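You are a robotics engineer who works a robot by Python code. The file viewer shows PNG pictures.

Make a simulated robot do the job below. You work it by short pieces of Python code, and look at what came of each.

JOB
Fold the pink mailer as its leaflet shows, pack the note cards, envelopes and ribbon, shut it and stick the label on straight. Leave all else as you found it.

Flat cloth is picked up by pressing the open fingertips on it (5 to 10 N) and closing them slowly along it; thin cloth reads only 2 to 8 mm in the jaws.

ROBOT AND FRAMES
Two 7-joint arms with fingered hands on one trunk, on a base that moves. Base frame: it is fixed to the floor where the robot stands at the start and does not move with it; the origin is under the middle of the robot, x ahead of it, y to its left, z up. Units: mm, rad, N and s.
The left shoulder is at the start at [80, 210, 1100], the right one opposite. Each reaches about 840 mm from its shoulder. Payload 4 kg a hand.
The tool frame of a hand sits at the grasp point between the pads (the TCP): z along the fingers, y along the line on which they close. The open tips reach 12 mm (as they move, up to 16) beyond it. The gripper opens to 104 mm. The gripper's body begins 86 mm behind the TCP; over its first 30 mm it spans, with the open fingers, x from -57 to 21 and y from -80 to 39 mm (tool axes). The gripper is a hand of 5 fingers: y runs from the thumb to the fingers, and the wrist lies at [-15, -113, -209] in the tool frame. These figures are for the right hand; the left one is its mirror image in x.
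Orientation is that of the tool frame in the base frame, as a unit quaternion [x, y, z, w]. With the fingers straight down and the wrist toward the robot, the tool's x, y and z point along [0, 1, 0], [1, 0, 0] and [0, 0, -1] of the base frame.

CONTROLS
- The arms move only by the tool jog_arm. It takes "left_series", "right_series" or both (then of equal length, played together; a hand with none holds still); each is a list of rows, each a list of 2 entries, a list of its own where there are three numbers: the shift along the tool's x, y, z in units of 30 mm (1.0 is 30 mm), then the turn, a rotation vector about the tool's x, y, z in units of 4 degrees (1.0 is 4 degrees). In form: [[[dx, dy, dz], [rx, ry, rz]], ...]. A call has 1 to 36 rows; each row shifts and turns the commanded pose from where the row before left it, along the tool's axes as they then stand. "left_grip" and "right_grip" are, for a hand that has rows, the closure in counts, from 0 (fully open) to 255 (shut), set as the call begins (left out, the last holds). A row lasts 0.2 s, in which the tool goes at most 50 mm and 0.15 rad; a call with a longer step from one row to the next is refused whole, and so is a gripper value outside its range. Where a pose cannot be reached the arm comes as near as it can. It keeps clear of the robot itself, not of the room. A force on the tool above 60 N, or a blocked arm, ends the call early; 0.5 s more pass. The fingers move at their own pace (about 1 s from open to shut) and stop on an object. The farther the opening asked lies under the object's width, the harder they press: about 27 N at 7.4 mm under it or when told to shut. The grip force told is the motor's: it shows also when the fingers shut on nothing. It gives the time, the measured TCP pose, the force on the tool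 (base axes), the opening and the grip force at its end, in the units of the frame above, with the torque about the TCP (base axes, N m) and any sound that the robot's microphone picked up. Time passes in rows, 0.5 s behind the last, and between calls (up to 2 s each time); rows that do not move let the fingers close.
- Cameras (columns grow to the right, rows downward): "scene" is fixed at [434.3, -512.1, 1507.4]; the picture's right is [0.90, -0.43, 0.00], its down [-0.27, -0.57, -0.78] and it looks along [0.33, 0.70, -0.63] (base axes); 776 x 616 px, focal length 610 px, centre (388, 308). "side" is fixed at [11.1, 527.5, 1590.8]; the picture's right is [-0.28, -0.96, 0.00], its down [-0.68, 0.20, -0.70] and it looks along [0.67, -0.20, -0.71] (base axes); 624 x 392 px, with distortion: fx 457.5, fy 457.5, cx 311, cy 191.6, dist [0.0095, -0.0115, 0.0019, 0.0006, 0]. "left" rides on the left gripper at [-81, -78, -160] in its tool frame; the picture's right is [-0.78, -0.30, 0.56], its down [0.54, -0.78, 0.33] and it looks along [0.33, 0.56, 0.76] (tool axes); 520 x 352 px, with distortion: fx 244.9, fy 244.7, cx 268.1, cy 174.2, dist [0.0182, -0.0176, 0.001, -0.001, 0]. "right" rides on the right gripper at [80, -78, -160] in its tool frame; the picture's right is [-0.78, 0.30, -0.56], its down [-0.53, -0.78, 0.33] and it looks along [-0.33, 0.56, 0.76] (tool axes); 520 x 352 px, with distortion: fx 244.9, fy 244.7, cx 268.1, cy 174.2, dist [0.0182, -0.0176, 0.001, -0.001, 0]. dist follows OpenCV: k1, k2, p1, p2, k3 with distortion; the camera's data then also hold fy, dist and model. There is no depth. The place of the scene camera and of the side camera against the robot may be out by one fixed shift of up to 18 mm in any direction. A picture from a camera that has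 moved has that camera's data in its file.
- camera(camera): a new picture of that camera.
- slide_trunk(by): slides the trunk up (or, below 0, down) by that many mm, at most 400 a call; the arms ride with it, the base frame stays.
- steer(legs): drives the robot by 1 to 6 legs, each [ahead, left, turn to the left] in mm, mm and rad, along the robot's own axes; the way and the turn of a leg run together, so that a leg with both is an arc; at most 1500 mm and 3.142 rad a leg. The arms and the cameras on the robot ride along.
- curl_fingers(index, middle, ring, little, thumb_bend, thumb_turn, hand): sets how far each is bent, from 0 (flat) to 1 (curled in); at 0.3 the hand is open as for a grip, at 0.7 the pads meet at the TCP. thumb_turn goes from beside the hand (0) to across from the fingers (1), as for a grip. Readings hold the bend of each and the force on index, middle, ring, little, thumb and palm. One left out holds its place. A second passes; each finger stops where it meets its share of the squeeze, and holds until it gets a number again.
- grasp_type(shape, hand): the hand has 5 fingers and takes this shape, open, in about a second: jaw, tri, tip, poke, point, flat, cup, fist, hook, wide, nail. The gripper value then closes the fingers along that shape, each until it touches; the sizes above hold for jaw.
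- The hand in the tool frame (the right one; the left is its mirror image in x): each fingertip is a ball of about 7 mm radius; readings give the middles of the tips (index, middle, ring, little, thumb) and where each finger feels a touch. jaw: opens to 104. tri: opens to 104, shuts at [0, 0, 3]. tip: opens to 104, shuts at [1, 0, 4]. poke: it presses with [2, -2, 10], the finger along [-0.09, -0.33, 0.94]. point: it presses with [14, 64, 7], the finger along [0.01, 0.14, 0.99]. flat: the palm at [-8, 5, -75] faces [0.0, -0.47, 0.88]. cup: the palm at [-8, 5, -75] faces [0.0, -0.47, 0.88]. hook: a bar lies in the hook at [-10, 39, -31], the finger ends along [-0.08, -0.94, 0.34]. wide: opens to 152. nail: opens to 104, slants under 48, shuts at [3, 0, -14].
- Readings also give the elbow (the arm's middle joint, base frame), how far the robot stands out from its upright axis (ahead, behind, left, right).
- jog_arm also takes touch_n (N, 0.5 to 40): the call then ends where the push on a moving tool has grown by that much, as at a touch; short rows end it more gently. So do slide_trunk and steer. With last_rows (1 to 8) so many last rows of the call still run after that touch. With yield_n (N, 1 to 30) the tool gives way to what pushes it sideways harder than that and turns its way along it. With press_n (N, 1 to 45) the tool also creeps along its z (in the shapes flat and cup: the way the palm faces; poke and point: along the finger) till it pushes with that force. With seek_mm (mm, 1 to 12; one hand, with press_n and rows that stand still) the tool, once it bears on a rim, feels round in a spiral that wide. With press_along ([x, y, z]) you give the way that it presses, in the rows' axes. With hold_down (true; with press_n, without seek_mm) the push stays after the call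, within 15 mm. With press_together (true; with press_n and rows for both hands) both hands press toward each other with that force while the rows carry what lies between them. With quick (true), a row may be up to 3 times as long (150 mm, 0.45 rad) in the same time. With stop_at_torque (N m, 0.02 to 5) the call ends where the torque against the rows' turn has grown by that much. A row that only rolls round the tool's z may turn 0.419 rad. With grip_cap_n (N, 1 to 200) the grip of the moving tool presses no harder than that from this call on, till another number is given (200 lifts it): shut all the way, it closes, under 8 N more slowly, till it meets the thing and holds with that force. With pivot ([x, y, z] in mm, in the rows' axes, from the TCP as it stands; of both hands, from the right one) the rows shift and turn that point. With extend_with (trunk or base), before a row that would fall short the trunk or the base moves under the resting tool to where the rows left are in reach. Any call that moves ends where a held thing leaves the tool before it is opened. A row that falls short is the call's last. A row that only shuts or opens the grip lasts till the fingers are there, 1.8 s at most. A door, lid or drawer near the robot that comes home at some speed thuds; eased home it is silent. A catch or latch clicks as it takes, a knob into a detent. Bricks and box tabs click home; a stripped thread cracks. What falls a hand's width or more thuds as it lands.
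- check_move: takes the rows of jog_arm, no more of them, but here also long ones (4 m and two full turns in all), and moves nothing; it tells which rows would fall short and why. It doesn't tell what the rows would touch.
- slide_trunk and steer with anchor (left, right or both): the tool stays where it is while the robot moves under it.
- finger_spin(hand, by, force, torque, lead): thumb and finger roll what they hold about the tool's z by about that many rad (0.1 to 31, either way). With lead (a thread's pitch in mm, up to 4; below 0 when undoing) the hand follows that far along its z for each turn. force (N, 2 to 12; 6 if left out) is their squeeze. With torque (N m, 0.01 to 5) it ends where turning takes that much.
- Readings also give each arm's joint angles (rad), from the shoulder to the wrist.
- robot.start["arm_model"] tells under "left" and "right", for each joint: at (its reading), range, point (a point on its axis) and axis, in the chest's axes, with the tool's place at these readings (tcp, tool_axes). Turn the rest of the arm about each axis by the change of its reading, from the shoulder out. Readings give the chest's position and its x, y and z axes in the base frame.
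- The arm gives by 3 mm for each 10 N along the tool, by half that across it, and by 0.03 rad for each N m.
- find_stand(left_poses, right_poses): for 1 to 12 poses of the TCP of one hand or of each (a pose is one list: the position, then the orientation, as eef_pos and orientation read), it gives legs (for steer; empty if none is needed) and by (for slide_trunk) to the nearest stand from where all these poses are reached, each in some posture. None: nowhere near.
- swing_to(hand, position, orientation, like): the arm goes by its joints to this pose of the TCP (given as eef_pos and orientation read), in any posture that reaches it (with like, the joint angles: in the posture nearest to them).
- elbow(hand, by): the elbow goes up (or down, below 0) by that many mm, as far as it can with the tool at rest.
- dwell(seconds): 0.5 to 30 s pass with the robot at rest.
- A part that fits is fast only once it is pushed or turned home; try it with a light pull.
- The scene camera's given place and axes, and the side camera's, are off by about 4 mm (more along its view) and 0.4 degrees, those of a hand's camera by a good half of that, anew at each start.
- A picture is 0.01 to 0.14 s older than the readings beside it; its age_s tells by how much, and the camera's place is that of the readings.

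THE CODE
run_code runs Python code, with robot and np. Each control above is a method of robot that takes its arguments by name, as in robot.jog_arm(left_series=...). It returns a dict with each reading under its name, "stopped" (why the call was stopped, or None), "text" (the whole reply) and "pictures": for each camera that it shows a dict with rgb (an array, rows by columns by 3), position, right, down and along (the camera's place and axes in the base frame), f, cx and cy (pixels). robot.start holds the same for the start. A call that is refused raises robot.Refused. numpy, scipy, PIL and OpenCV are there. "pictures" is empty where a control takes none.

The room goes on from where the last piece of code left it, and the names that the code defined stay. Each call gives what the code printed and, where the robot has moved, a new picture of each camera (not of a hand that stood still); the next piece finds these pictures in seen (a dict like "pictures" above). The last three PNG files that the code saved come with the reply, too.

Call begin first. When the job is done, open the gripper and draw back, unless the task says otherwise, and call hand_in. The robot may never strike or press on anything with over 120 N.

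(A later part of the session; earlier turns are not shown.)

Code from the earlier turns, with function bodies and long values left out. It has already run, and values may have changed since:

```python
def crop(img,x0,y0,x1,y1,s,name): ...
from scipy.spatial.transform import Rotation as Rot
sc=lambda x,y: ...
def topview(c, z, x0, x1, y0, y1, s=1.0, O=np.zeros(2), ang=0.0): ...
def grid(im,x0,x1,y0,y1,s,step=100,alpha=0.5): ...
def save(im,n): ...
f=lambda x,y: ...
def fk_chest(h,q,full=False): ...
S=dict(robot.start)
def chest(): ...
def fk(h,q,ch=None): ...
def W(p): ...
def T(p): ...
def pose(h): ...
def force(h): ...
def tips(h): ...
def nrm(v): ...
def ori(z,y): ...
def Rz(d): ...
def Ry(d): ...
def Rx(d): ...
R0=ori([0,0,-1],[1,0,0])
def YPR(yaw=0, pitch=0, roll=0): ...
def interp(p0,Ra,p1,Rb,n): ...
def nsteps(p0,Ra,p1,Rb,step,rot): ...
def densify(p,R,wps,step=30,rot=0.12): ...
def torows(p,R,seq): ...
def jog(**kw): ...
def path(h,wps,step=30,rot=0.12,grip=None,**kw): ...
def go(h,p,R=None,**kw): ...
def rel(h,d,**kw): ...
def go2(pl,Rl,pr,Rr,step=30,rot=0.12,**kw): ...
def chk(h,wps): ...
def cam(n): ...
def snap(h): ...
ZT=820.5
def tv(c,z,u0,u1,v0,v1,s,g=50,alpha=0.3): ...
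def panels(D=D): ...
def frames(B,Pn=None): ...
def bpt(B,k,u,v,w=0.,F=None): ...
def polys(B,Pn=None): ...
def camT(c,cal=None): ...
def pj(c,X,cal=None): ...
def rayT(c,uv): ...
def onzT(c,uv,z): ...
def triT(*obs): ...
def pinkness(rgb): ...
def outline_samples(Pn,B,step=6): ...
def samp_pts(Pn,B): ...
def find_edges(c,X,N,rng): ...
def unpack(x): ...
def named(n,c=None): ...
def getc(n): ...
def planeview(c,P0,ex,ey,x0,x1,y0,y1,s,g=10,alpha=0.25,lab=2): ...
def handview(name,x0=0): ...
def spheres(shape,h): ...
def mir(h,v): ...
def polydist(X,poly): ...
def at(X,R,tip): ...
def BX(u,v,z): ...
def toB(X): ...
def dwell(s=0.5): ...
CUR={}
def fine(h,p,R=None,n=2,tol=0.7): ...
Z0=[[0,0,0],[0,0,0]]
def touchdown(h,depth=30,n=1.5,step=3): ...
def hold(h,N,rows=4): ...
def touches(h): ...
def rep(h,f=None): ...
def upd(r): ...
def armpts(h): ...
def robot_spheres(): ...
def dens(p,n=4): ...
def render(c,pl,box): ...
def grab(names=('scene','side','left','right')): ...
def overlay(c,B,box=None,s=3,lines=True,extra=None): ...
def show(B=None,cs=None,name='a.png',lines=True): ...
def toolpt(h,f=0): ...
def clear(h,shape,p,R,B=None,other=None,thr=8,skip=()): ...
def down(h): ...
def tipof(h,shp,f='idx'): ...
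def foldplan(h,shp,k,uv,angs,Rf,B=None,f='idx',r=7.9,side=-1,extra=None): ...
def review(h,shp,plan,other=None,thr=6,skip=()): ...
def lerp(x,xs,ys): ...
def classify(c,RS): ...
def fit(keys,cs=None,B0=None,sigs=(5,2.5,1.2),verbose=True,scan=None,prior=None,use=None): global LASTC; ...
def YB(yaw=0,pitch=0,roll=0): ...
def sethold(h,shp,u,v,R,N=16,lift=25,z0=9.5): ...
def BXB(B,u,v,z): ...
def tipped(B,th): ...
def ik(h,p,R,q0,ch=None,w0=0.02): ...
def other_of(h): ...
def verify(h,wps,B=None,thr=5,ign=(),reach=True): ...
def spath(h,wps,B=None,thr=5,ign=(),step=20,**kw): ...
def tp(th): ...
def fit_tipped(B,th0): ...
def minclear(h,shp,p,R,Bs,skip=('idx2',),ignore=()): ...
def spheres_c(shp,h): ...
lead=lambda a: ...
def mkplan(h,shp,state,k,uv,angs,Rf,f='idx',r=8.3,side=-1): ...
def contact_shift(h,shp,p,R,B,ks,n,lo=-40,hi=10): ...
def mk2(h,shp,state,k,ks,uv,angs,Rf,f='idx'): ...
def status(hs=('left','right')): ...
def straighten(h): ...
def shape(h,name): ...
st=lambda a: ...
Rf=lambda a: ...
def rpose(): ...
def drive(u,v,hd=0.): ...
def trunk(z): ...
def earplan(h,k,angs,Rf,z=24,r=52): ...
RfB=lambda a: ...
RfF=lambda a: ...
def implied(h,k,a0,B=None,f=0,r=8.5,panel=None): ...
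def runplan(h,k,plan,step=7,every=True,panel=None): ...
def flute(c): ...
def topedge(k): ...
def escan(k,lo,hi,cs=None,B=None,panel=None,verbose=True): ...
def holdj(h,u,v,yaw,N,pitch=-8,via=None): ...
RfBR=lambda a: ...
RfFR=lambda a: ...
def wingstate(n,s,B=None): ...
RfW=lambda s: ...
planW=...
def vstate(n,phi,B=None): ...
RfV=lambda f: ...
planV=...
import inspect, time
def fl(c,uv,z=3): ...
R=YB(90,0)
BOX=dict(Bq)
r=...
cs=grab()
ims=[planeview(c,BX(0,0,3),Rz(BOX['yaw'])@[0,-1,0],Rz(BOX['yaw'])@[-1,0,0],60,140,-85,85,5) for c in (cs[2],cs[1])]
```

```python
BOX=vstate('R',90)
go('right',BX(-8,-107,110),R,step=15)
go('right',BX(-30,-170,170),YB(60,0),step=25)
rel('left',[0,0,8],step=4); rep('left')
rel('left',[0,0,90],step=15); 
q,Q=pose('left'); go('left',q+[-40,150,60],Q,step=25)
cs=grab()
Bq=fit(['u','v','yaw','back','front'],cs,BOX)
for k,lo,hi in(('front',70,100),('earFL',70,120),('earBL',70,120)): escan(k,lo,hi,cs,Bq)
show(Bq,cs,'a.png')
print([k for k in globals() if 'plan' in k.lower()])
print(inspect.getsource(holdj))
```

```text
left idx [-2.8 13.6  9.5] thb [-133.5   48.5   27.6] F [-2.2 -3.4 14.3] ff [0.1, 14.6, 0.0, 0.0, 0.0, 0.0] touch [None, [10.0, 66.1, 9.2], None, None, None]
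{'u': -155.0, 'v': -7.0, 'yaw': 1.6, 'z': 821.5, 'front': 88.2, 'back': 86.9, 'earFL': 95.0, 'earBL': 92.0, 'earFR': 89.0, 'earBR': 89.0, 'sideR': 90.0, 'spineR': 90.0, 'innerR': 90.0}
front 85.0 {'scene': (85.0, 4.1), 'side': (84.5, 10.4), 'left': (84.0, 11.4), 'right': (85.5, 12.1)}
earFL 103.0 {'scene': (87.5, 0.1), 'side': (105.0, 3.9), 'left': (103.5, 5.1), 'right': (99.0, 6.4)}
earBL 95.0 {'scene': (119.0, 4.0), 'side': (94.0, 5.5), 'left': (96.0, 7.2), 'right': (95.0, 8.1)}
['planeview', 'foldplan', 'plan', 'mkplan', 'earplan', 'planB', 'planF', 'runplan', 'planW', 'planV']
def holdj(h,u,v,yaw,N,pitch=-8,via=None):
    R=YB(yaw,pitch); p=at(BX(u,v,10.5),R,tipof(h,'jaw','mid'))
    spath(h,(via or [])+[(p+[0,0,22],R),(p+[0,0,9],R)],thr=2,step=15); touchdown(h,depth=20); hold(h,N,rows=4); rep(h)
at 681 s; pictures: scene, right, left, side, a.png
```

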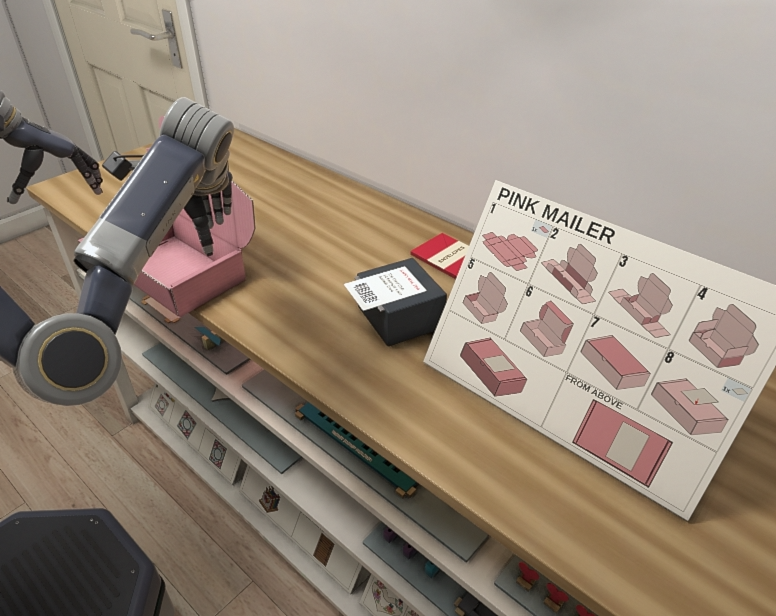

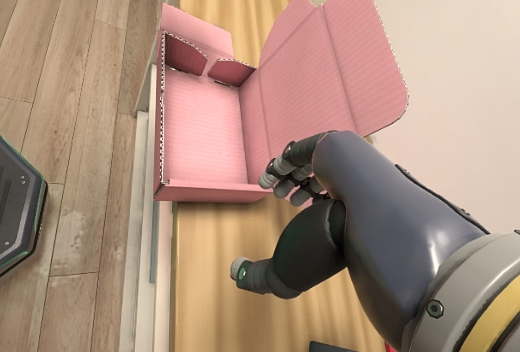

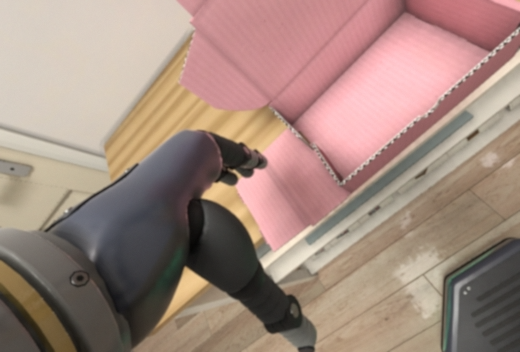

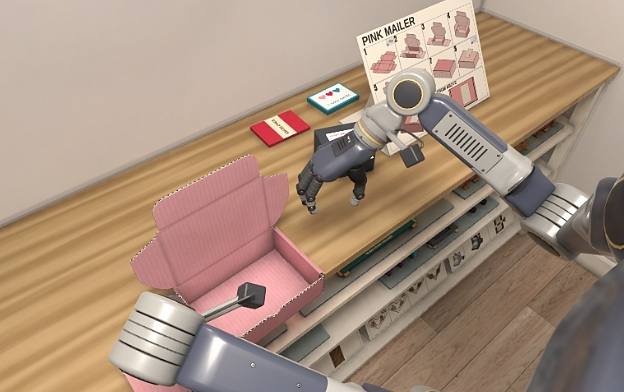

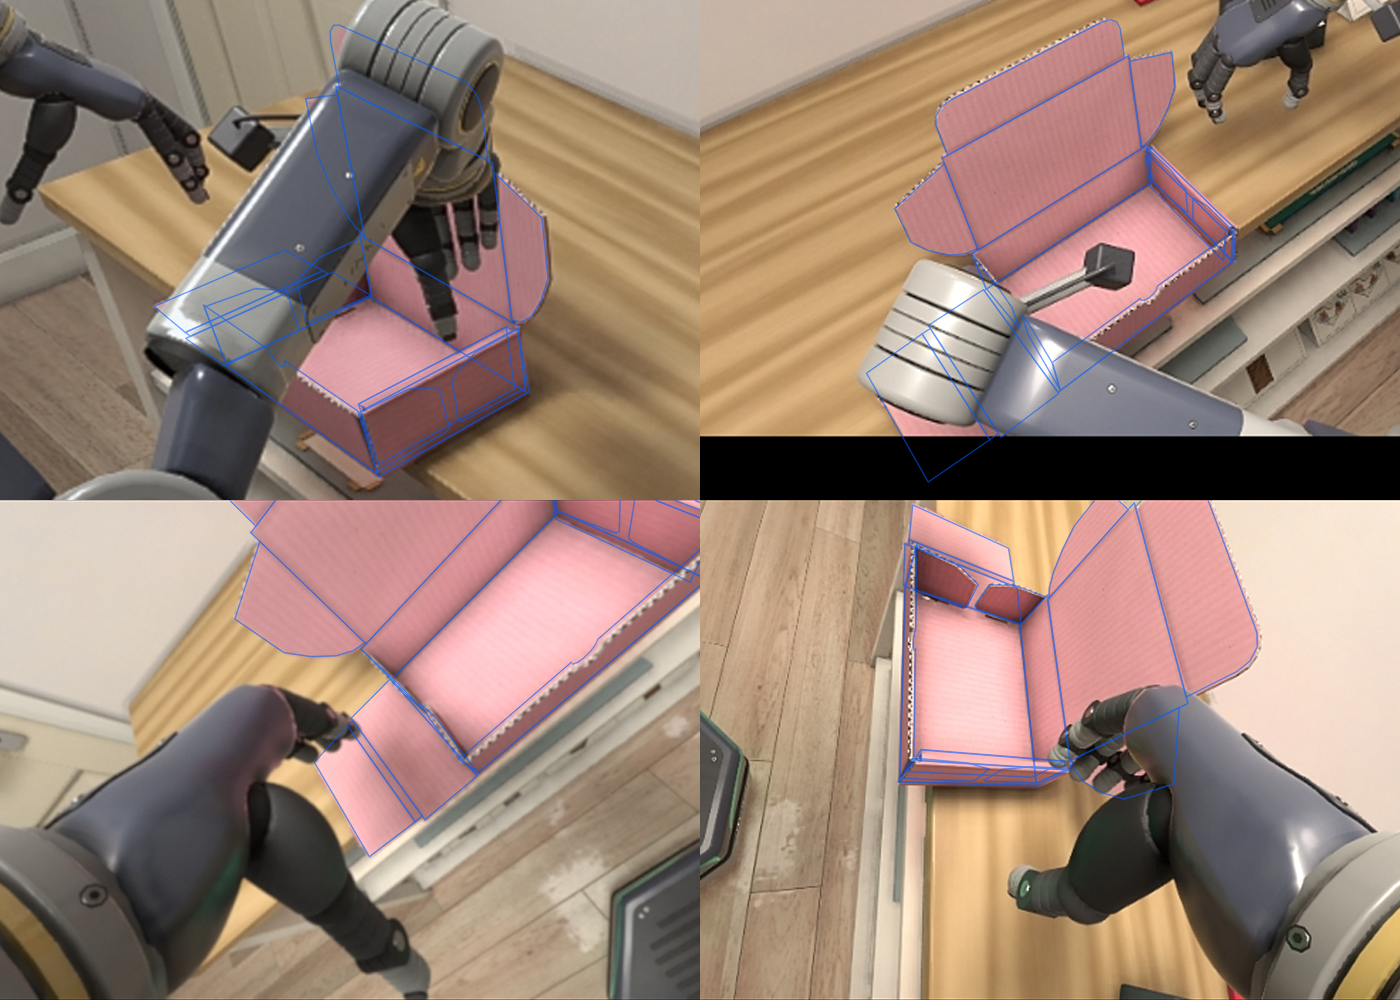

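```python
BOX=dict(Bq,front=85.5,earFL=102,earBL=95)
def ypr(R):
    M=R@R0.T; e=Rot.from_matrix(M).as_euler('ZYX',degrees=True); return np.round([e[0],-e[1],e[2]],1)
for nm,pl in(('W',planW),('V',planV)):
    print(nm)
    for p,R_,B,a in pl:
        X=p+R_@tipof('right','long'); Xb=Rz(-B['yaw'])@(X-[B['u'],B['v'],ZT]); print(round(a,1),Xb.round(1),ypr(R_),[round(B[k],1) for k in('u','v','yaw','sideR','spineR','innerR')])
```

```text
W
-8 [ -50.  -221.7  -23.3] [18.8 34.   0. ] [-166.2, 0.1, -1.2, -8, 0.0, 0.0]
0 [ -50.  -224.    -7.8] [18.8 34.   0. ] [-166.2, 0.1, -1.2, 0, 0.0, 0.0]
6 [ -48.  -224.5    7.9] [20.8 33.4  0. ] [-166.2, 0.1, -1.2, 6, 2.7, 2.3]
12 [ -46.  -222.6   23.6] [22.8 32.8 -0. ] [-166.2, 0.1, -1.2, 12, 5.4, 4.6]
20 [ -41.4 -216.4   43.7] [29.7 32.   0. ] [-166.2, 0.1, -1.2, 20, 9.0, 7.6]
30 [ -34.3 -203.3   66.4] [41.3 29.7  0. ] [-166.2, 0.1, -1.2, 30, 13.5, 11.4]
40 [ -27.1 -190.6   81.2] [53.  27.3  0. ] [-166.2, 0.1, -1.2, 40, 13.5, 11.4]
50 [ -20.  -175.4   93.6] [62. 25.  0.] [-166.2, 0.1, -1.2, 50, 13.5, 11.4]
60 [ -15.  -158.4  103.2] [68.2 22.5  0. ] [-166.2, 0.1, -1.2, 60, 13.5, 11.4]
70 [ -10.  -139.9  109.7] [74.4 20.   0. ] [-166.2, 0.1, -1.2, 70, 13.5, 11.4]
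80 [  -5.  -120.6  112.9] [80.6 17.5  0. ] [-166.2, 0.1, -1.2, 80, 13.5, 11.4]
90 [  -5.  -101.   112.7] [86.8 15.   0. ] [-166.2, 0.1, -1.2, 90, 13.5, 11.4]
105 [ -5.  -90.7 109. ] [87.8  7.5  0. ] [-166.2, 0.1, -1.2, 90, 15.0, 25.0]
120 [ -5.  -79.8 101.9] [88.8 -0.   0. ] [-166.2, 0.1, -1.2, 90, 30.0, 25.0]
135 [ -5.  -71.1  92.3] [88.8 -7.5  0. ] [-166.2, 0.1, -1.2, 90, 45.0, 25.0]
150 [ -5.  -65.1  80.8] [ 88.8 -15.    0. ] [-166.2, 0.1, -1.2, 90, 60.0, 25.0]
165 [ -5.  -62.4  68. ] [ 88.8 -22.5  -0. ] [-166.2, 0.1, -1.2, 90, 75.0, 25.0]
180 [ -5.  -63.   55.1] [ 88.8 -30.    0. ] [-166.2, 0.1, -1.2, 90, 90, 25]
V
35 [ -5.  -64.7  48. ] [ 89.4 -35.6   0. ] [-163.5, -1.7, -0.6, 90.0, 90.0, 35]
45 [ -5.  -68.4  41.9] [ 89.4 -40.1   0. ] [-163.5, -1.7, -0.6, 90.0, 90.0, 45]
55 [ -5.  -73.1  36.6] [ 89.4 -44.7   0. ] [-163.5, -1.7, -0.6, 90.0, 90.0, 55]
65 [ -5.  -78.5  32.2] [ 89.4 -49.6  -0. ] [-163.5, -1.7, -0.6, 90.0, 90.0, 65]
73 [ -5.  -83.2  29.5] [ 89.4 -53.8   0. ] [-163.5, -1.7, -0.6, 90.0, 90.0, 73]
80 [ -5.  -87.7  27.7] [ 89.4 -57.4  -0. ] [-163.5, -1.7, -0.6, 90.0, 90.0, 80]
86 [ -5.  -91.6  26.5] [ 89.4 -60.    0. ] [-163.5, -1.7, -0.6, 90.0, 90.0, 86]
91 [ -5.  -94.9  25.9] [ 89.4 -60.    0. ] [-163.5, -1.7, -0.6, 90.0, 90.0, 91]
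at 681 s; pictures: none, as the robot has not moved
```

```python
jog(right_series=[Z0]*3,right_grip=0)
upd(robot.curl_fingers(thumb_bend=0,hand='right')); CUR['right']='jawt'; dwell(1)
q,Q=pose('left'); go('left',np.array([-330,300,ZT+130]),YB(-20,20),step=30)
shape('left','long')
Rh=YB(8,-6); ph=at(BX(4,-25,10.5),Rh,tipof('right','jaw','mid'))
print(verify('right',[(ph+[0,0,130],Rh),(ph+[0,0,9],Rh)],thr=2))
planL=[]
for p,R_,B,a in planW:
    X=p+R_@tipof('right','long'); Xb=Rz(-B['yaw'])@(X-[B['u'],B['v'],ZT]); y,pt,_=ypr(R_); y-=B['yaw']
    ub=Xb[0]-lerp(a,[6,30],[5,0])
    Rl=YB(-y,pt); planL.append((at(BX(ub,-Xb[1],Xb[2]),Rl,tipof('left','long')),Rl,wingstate('L',a),a))
review('left','long',planL,('right','jawt',ph,Rh))
print(chk('left',[(planL[0][0]+[-60,0,60],planL[0][1]),(planL[0][0]+[-60,0,0],planL[0][1])]+[(p,R_) for p,R_,B,a in planL]))
```

```text
left [0.0, 1.0, 1.0, 1.0, 0.98, 0.87] [-12.1, 96.2, -25.0]
True
-8 [-275.  246.  722.] {'innerL': ('idx1', -2.1)}
0 [-275.  248.  737.] {'innerL': ('idx1', -1.5)}
6 [-273.  251.  753.] {'innerL': ('idx1', -1.3)}
12 [-269.  251.  770.] {'innerL': ('idx1', -0.2)}
20 [-259.  253.  791.] {'innerL': ('idx2', 0.9)}
30 [-241.  252.  816.] {'innerL': ('idx2', 0.9)}
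40 [-223.  250.  834.] {'innerL': ('idx2', 0.9)}
50 [-206.  242.  850.] {'innerL': ('idx2', 0.9)}
60 [-194.  230.  863.] {'innerL': ('idx2', 0.9)}
70 [-180.  216.  873.] {'innerL': ('idx2', 0.9)}
80 [-166.  200.  880.] {'innerL': ('idx2', 0.9)}
90 [-156.  182.  883.] {'innerL': ('idx2', 0.9)}
105 [-155.  177.  891.] {'innerL': ('idx2', 0.9)}
120 [-153.  170.  897.] {'innerL': ('idx2', 0.9)}
135 [-153.  164.  900.] {'innerL': ('idx2', 0.9)}
150 [-153.  159.  902.] {'innerL': ('idx2', 0.9)}
165 [-152.  155.  902.] {'innerL': ('idx2', 0.9)}
180 [-152.  153.  902.] {'innerL': ('idx2', 0.9)}
every row is in reach
left fingertips at the last pose, as now bent (base frame): [[453.0, 547.0, 876.0], [442.0, 624.0, 955.0], [457.0, 630.0, 962.0], [468.0, 633.0, 965.0], [425.0, 597.0, 910.0]]
at 698 s; pictures: scene, right, left, side
```

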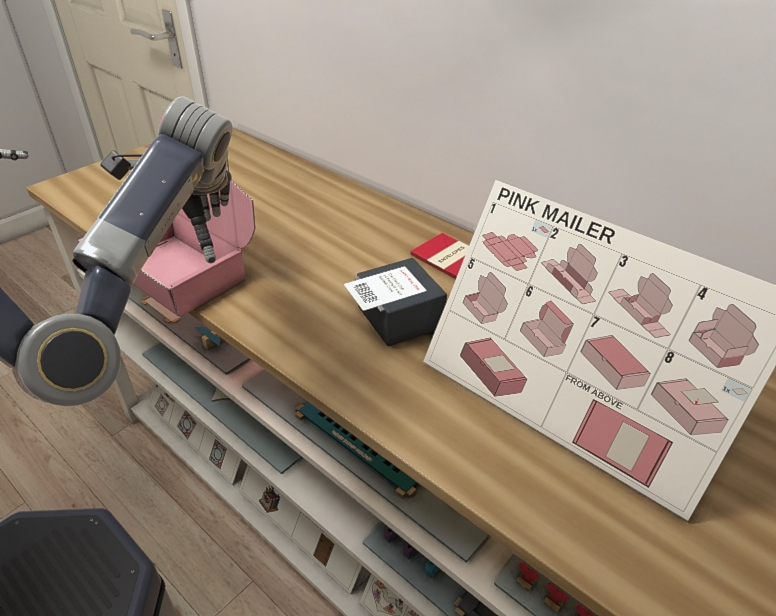

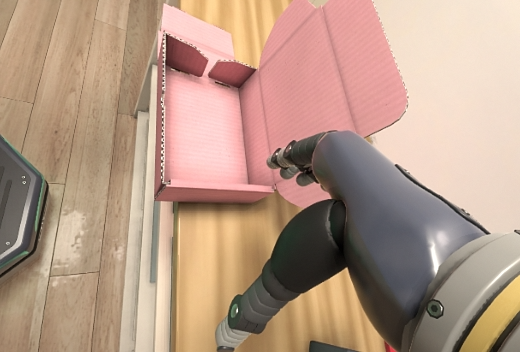

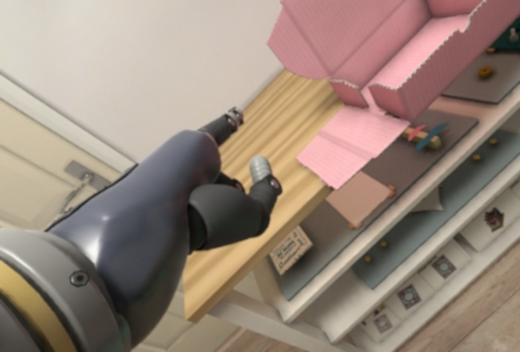

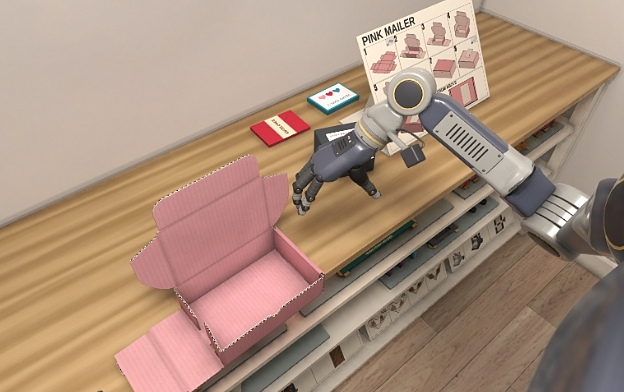

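```python
holdj('right',4,-25,8,12,pitch=-6,via=[(ph+[0,0,130],Rh)])
p0,R0_=planL[0][0],planL[0][1]
spath('left',[(p0+[-60,0,130],R0_),(p0+[-60,0,-5],R0_),(p0+[0,0,-5],R0_)],thr=3,step=20)
rep('left')
for p,R_,B,a in planL[:6]:
    go('left',p,R_,step=7,rot=0.08); print(a,end=' '); rep('left')
rep('right')
cs=grab(); LASTC=cs; show(planL[5][2],cs,'a.png')
```

```text
STOPPED stopped in row 6 (right hand): the force on the tool changed by as much as was asked; the commanded pose now lies on the row's line, as far along as the tool got
right idx [ 4.7 -8.1 11.3] thb [-126.2  -35.    32.3] F [-2.3 -0.6 11.5] ff [0.1, 11.6, 0.1, 0.0, 0.0, 0.1] touch [None, [-9.0, 59.0, 11.0], None, None, None]
left idx [-53.1 221.6 -27.2] thb [-107.   235.   -62.4] F [-0.7  0.4  0.1] ff [0.0, 0.1, 0.1, 0.0, 0.0, 0.1] touch None
-8 left idx [-56.6 221.8 -23.9] thb [-110.5  235.2  -59.1] F [-0.5  0.3 -0.2] ff [0.1, 0.0, 0.0, 0.1, 0.1, 0.1] touch None
0 left idx [-56.9 223.1 -10.6] thb [-110.8  236.7  -45.7] F [-0.5 -0.1  0.5] ff [0.0, 0.1, 0.0, 0.1, 0.1, 0.1] touch None
6 left idx [-53.4 225.2   9.2] thb [-107.7  241.6  -28. ] F [-1.   0.1 -0.7] ff [0.5, 0.0, 0.0, 0.1, 0.1, 0.0] touch [[-16.3, 99.8, -33.4], None, None, None, None]
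12 left idx [-47.6 221.7  31.9] thb [-103.3  239.5  -10.4] F [-0.2  1.1 -0.6] ff [0.8, 0.0, 0.0, 0.0, 0.0, 0.0] touch [[-16.2, 104.7, -38.3], None, None, None, None]
20 left idx [-49.9 211.4  33.5] thb [-97.2 240.7   8.6] F [-0.5  1.3 -1.5] ff [1.2, 0.1, 0.0, 0.0, 0.0, 0.0] touch [[-22.6, 93.5, -25.8], None, None, None, None]
30 left idx [-32.3 204.   71.5] thb [-80.9 238.6  32.7] F [-1.3 -0.  -0.3] ff [0.8, 0.1, 0.0, 0.0, 0.1, 0.1] touch [[-13.7, 109.4, -31.2], None, None, None, None]
right idx [ 4.9 -8.  11. ] thb [-126.   -35.    31.9] F [-1.8 -0.4 12.3] ff [0.1, 12.1, 0.1, 0.0, 0.1, 0.0] touch [None, [-8.0, 59.4, 11.5], None, None, None]
at 717 s; pictures: scene, right, left, side, a.png
```

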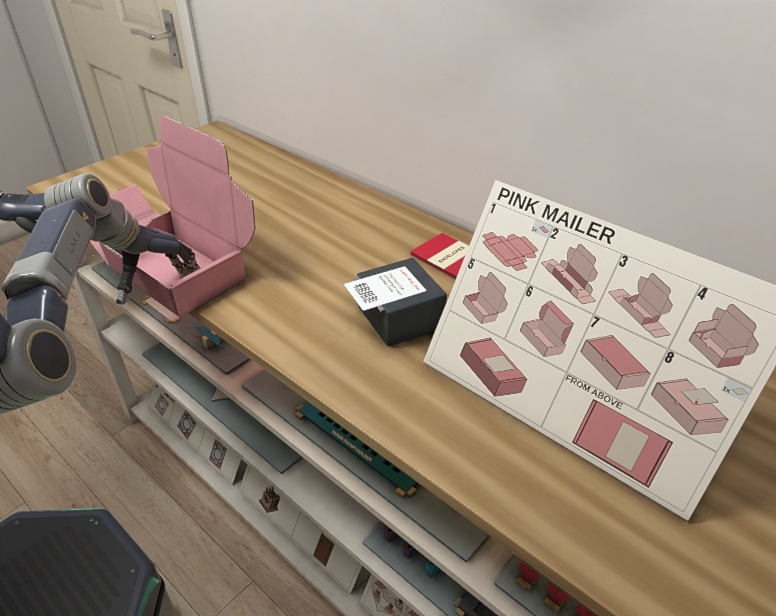

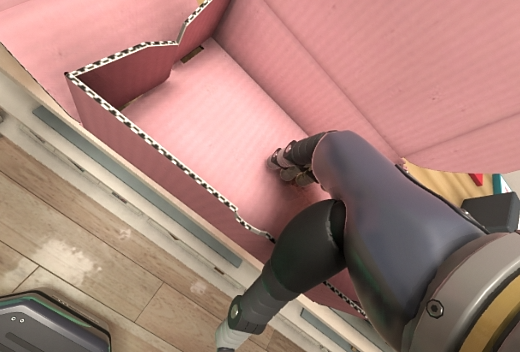

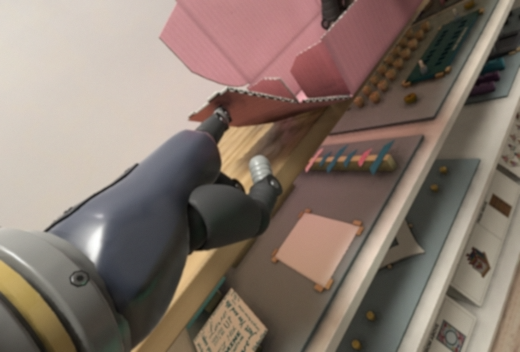

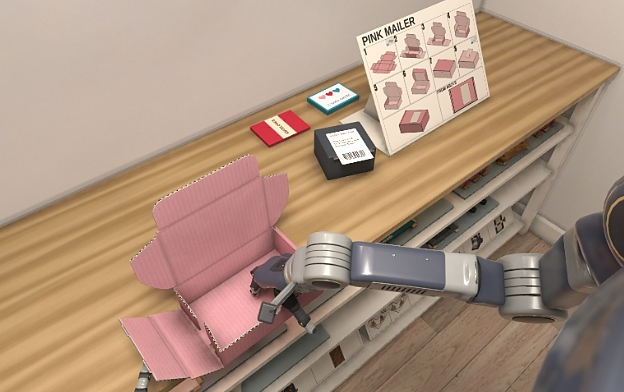

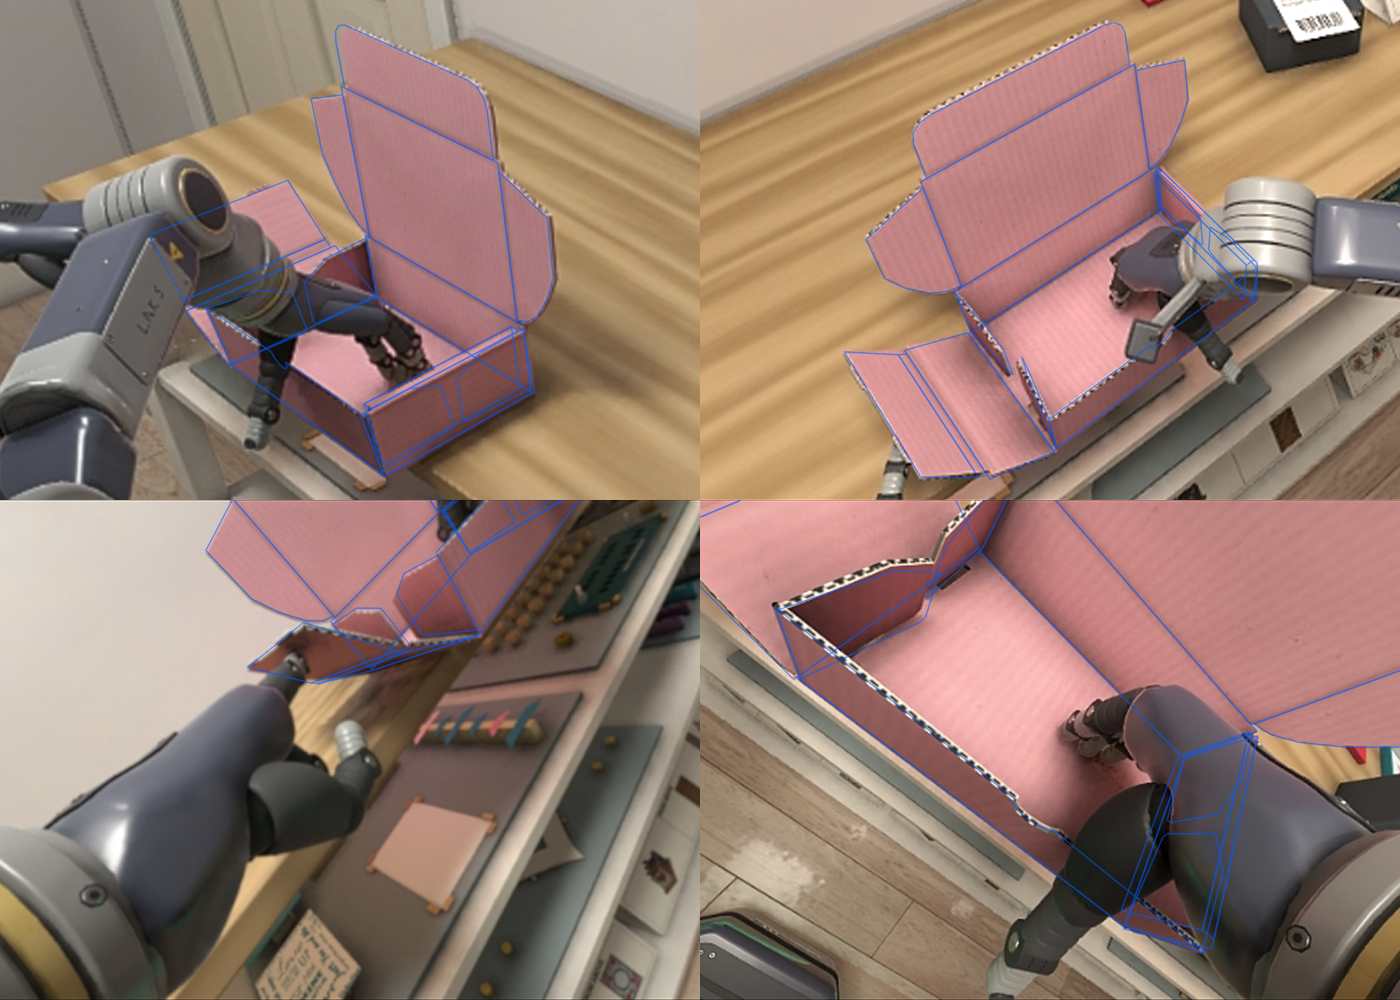

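```python
for p,R_,B,a in planL[6:12]:
    go('left',p,R_,step=7,rot=0.08); print(a,end=' '); rep('left')
rep('right')
cs=grab(); LASTC=cs; show(planL[11][2],cs,'a.png')
```

```text
40 left idx [-18.9 196.9  79.1] thb [-64.7 235.8  53.9] F [ 1.5  0.4 -1.5] ff [1.2, 0.0, 0.1, 0.0, 0.1, 0.1] touch [[-6.8, 102.1, -21.3], None, None, None, None]
50 left idx [-15.2 181.2  86.3] thb [-54.6 227.2  66.8] F [ 1.   1.1 -1. ] ff [0.9, 0.0, 0.0, 0.0, 0.0, 0.1] touch [[-5.6, 100.8, -20.3], None, None, None, None]
60 left idx [ -6.  163.3  99.1] thb [-40.5 215.   78.6] F [0.2 1.1 0.5] ff [0.9, 0.1, 0.0, 0.0, 0.1, 0.1] touch [[-8.5, 102.1, -21.7], None, None, None, None]
70 left idx [-13.4 142.8  99.5] thb [-31.6 199.4  86.4] F [0.  0.5 0. ] ff [1.0, 0.0, 0.1, 0.0, 0.1, 0.0] touch [[-18.8, 99.8, -16.9], None, None, None, None]
80 left idx [ -7.  120.8 113.9] thb [-20.5 183.8  94.6] F [-0.6  1.4  0.5] ff [0.8, 0.0, 0.0, 0.1, 0.1, 0.0] touch [[-18.1, 105.4, -26.2], None, None, None, None]
90 left idx [-11.5 104.5 110.1] thb [-13.3 166.4  98.5] F [-1.   0.9  0.7] ff [1.6, 0.0, 0.1, 0.1, 0.0, 0.0] touch [[-16.2, 101.6, -21.0], None, None, None, None]
right idx [ 5.  -7.9 11. ] thb [-125.9  -34.8   32. ] F [-1.1 -1.6 11. ] ff [0.1, 11.5, 0.0, 0.1, 0.0, 0.1] touch [None, [-8.7, 59.0, 10.5], None, None, None]
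at 726 s; pictures: scene, left, side, a.png
```

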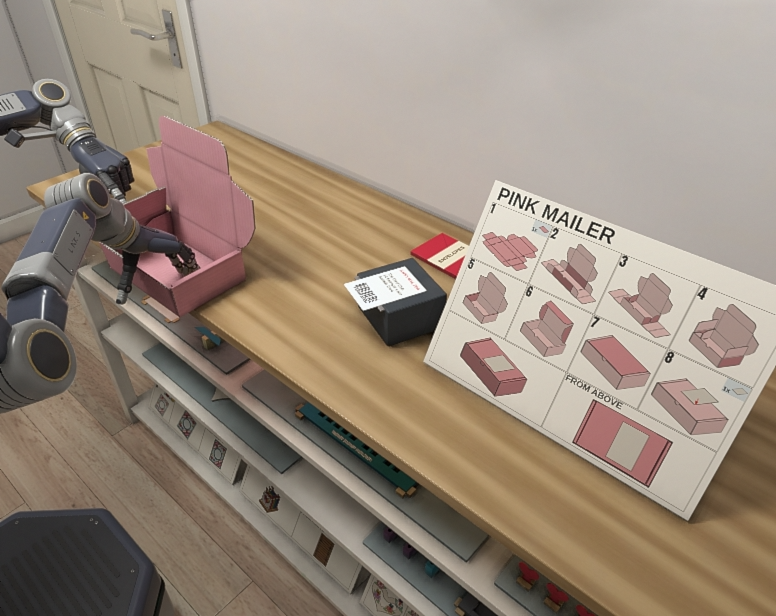

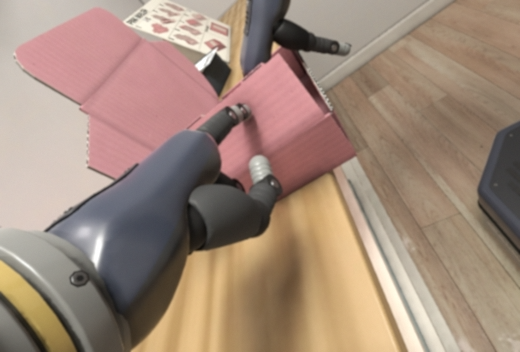

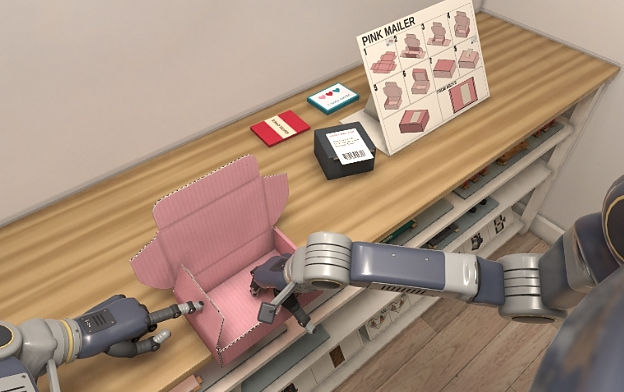

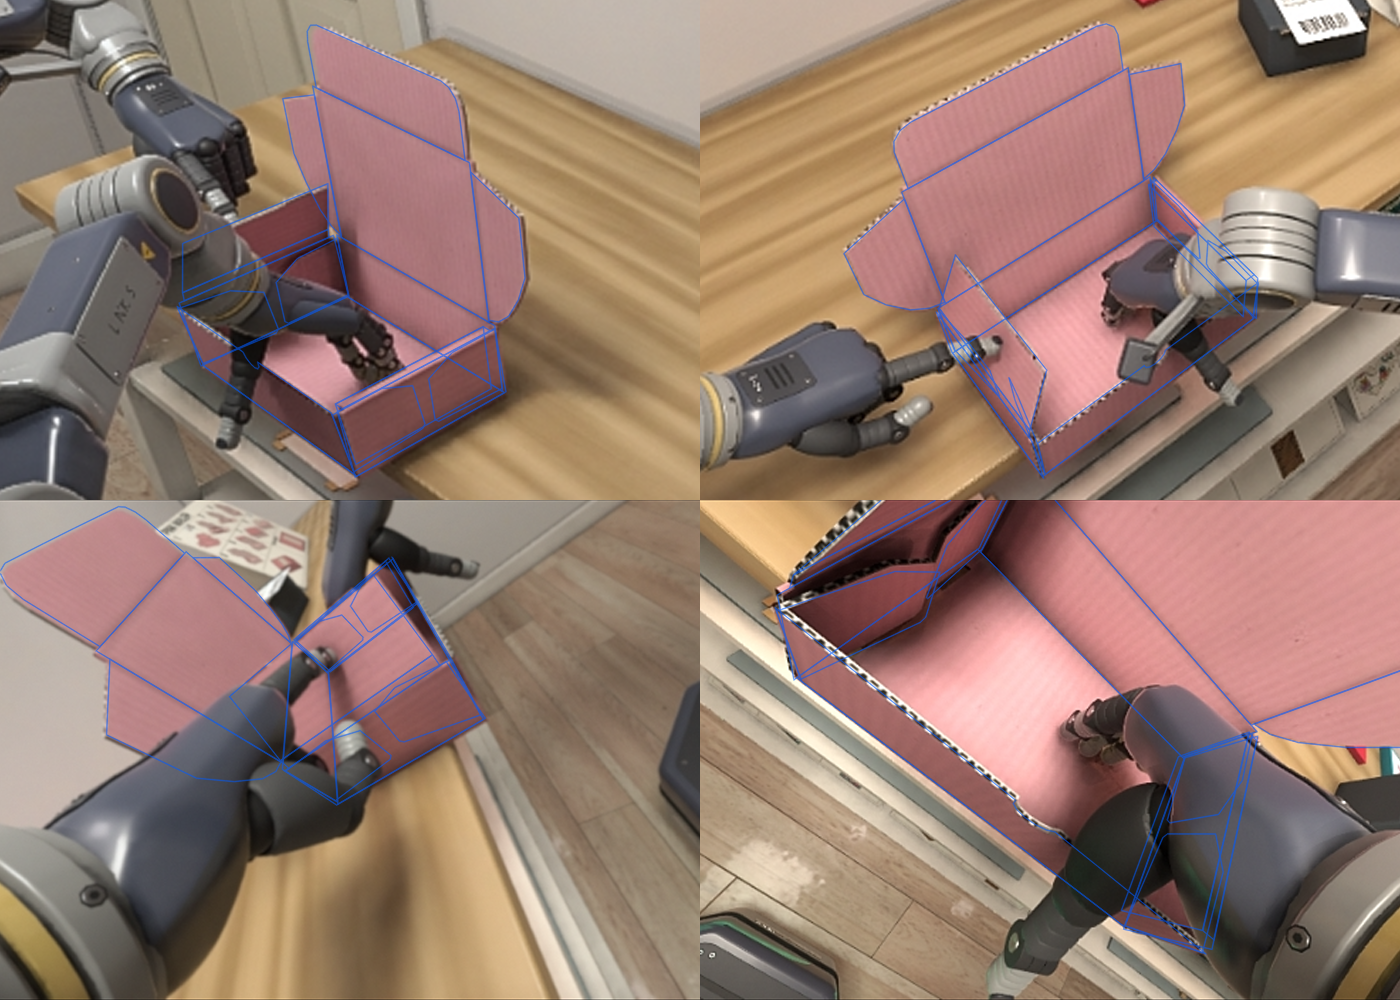

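```python
for p,R_,B,a in planL[12:]:
    go('left',p,R_,step=7,rot=0.08); print(a,end=' '); rep('left')
planVL=[]
for p,R_,B,a in planV[:5]:
    X=p+R_@tipof('right','long'); Xb=Rz(-B['yaw'])@(X-[B['u'],B['v'],ZT]); y,pt,_=ypr(R_); y-=B['yaw']
    Rl=YB(-y,pt); planVL.append((at(BX(Xb[0],-Xb[1],Xb[2]),Rl,tipof('left','long')),Rl,vstate('L',a),a))
review('left','long',planVL,other_of('left'))
print(chk('left',[(p,R_) for p,R_,B,a in planVL]))
rep('right')
cs=grab(); LASTC=cs; show(planL[-1][2],cs,'a.png')
```

```text
105 left idx [-10.6  86.3 118.3] thb [-11.1 156.8 102.1] F [-0.4  1.9  0.6] ff [1.6, 0.0, 0.1, 0.1, 0.0, 0.0] touch [[-15.2, 110.5, -35.2], None, None, None, None]
120 left idx [  1.4  81.  100.1] thb [-11.4 146.3 101. ] F [-0.3  0.9  1.5] ff [1.9, 0.0, 0.0, 0.0, 0.1, 0.0] touch [[-8.1, 102.8, -24.4], None, None, None, None]
135 left idx [ 1.8 75.3 91.8] thb [-11.  135.7 104.7] F [-1.6  2.4  1.9] ff [2.1, 0.0, 0.0, 0.0, 0.1, 0.0] touch [[-3.9, 97.3, -17.4], None, None, None, None]
150 left idx [-2.5 69.1 78. ] thb [-13.  130.2  98.2] F [-0.5  0.   2.4] ff [2.0, 0.0, 0.0, 0.0, 0.1, 0.0] touch [[-7.4, 97.0, -17.5], None, None, None, None]
165 left idx [ 1.7 68.6 65.1] thb [ -9.6 122.2  94.7] F [-1.4  0.   1.6] ff [1.7, 0.0, 0.1, 0.0, 0.0, 0.0] touch [[-6.5, 93.2, -15.0], None, None, None, None]
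180 left idx [-2.5 59.5 57.2] thb [-11.  120.9  90. ] F [-0.9 -0.2  1. ] ff [1.4, 0.0, 0.0, 0.0, 0.0, 0.1] touch [[-9.3, 100.5, -22.9], None, None, None, None]
35 [-152.  152.  904.] {'innerL': ('idx2', 0.9)}
45 [-152.  153.  906.] {'innerL': ('idx2', 0.9)}
55 [-152.  153.  908.] {'innerL': ('idx2', 0.9)}
65 [-152.  154.  910.] {'innerL': ('idx2', 0.9)}
73 [-152.  155.  914.] {'earFL': ('idx2', 4.6), 'innerL': ('idx2', 0.9)}
every row is in reach
left fingertips at the last pose, as now bent (base frame): [[451.0, 557.0, 849.0], [449.0, 609.0, 951.0], [465.0, 612.0, 957.0], [477.0, 614.0, 960.0], [424.0, 600.0, 903.0]]
right idx [ 4.8 -8.1 11. ] thb [-126.   -35.1   31.9] F [-2.6 -1.  12.1] ff [0.0, 11.9, 0.0, 0.0, 0.0, 0.0] touch [None, [-9.0, 60.0, 10.6], None, None, None]
at 733 s; pictures: scene, left, side, a.png
```

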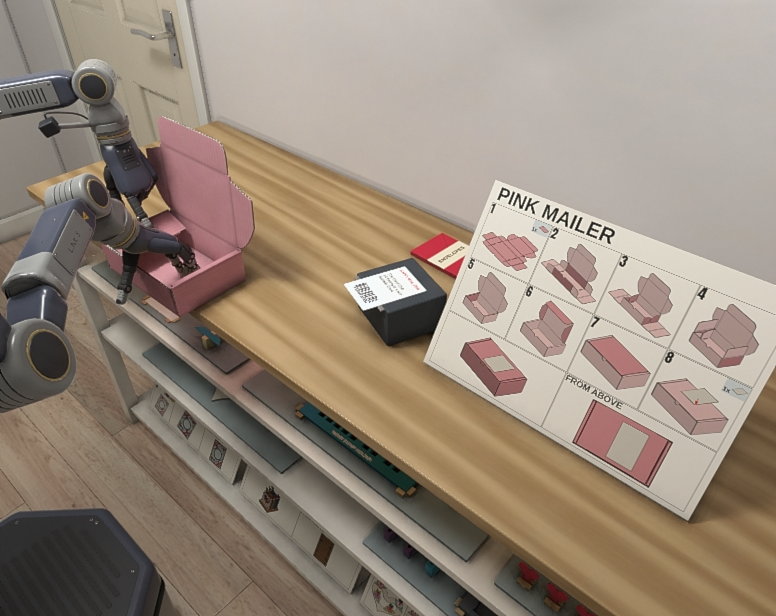

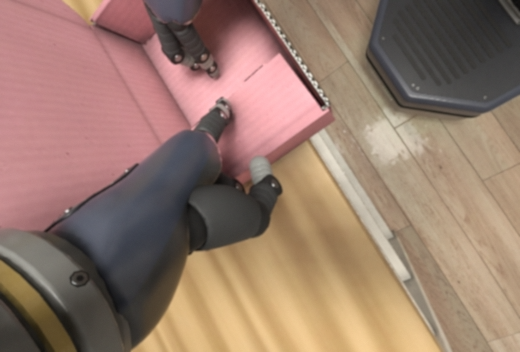

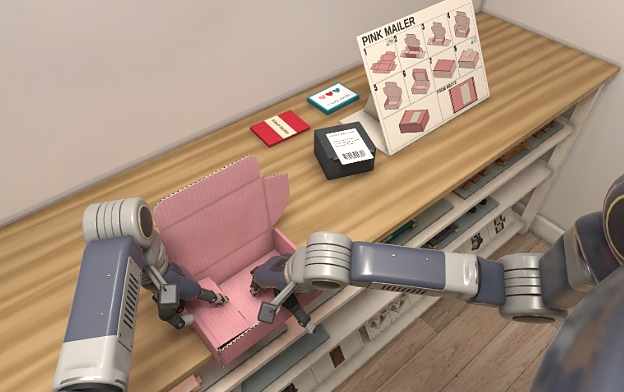

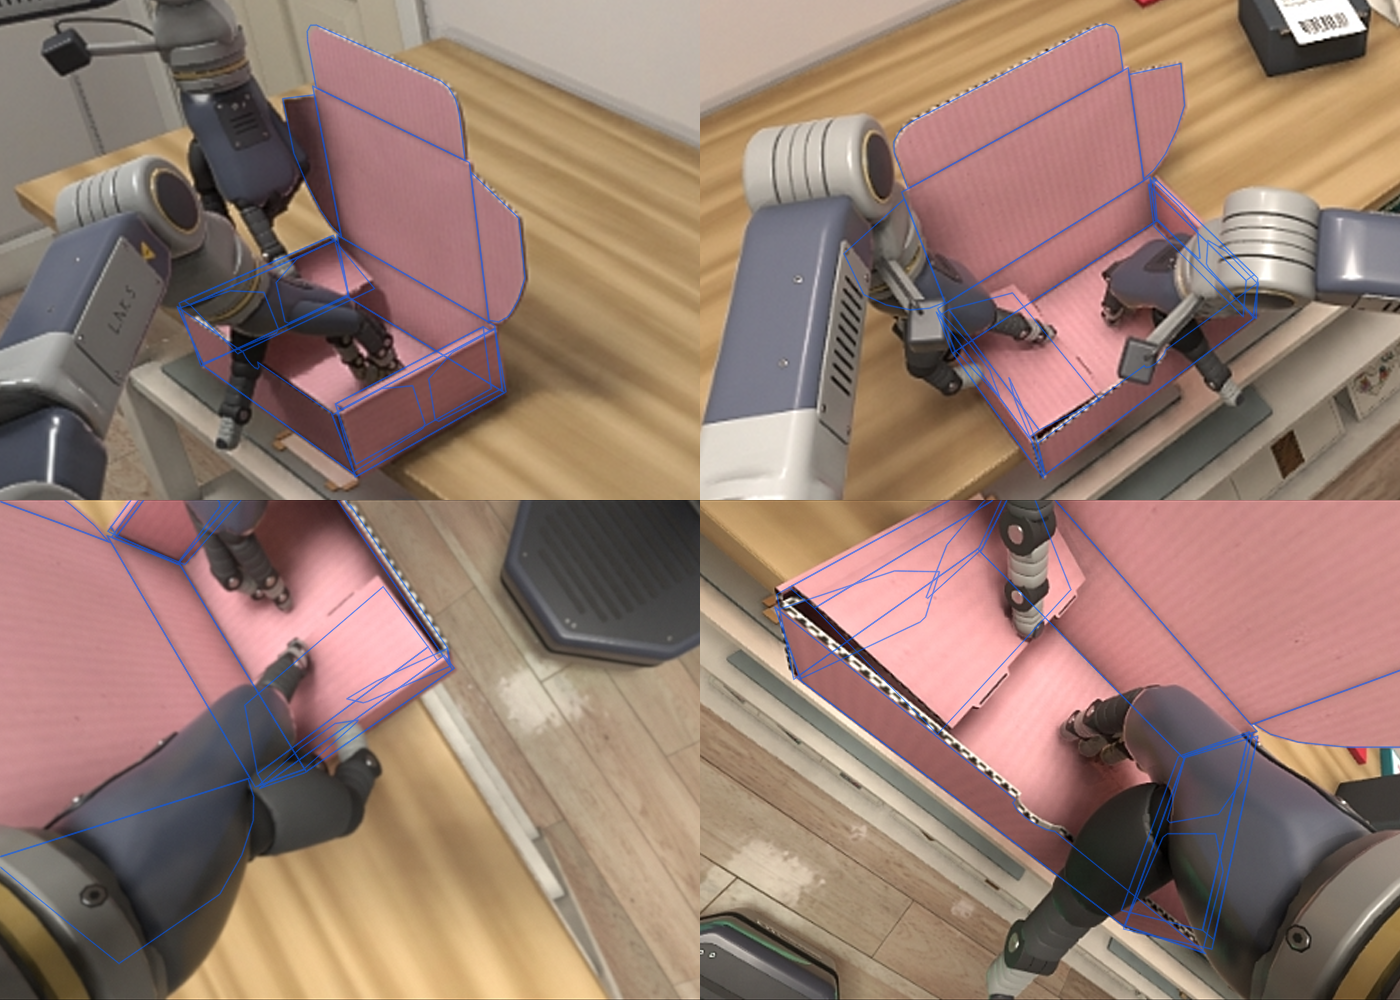

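```python
for p,R_,B,a in planVL:
    go('left',p,R_,step=6,rot=0.08); print(a,end=' '); rep('left')
cs=grab(); LASTC=cs; show(planVL[-1][2],cs,'a.png')
rep('right')
```

```text
35 left idx [ 0.1 70.2 47.4] thb [-11.  116.4  87.5] F [-2.6 -2.2  2.3] ff [3.7, 0.0, 0.1, 0.1, 0.0, 0.0] touch [[-6.1, 91.6, -15.0], None, None, None, None]
45 left idx [-1.1 59.3 46.3] thb [ -9.4 120.9  86.2] F [-0.7 -1.2  0.9] ff [1.5, 0.0, 0.1, 0.0, 0.0, 0.1] touch [[-9.5, 104.8, -29.6], None, None, None, None]
55 left idx [-9.3 76.7 37.2] thb [-10.3 119.2  84.4] F [-0.4 -1.6  2.8] ff [2.1, 0.0, 0.1, 0.0, 0.1, 0.0] touch [[-17.0, 94.1, -16.4], None, None, None, None]
65 left idx [-13.   66.2  31.7] thb [-11.4 119.2  82.4] F [-1.3 -2.4  0.6] ff [1.7, 0.1, 0.1, 0.0, 0.0, 0.0] touch [[-20.2, 103.9, -28.2], None, None, None, None]
73 left idx [-10.   82.4  31.6] thb [ -9.6 123.3  85. ] F [ 1.2 -1.6  1.8] ff [2.1, 0.0, 0.1, 0.1, 0.1, 0.0] touch [[-18.3, 97.1, -22.9], None, None, None, None]
right idx [ 5.1 -8.2 11.3] thb [-125.8  -35.5   31.7] F [-1.  -0.6 10.5] ff [0.1, 11.7, 0.0, 0.0, 0.0, 0.0] touch [None, [-9.4, 58.9, 10.9], None, None, None]
at 739 s; pictures: scene, left, side, a.png
```

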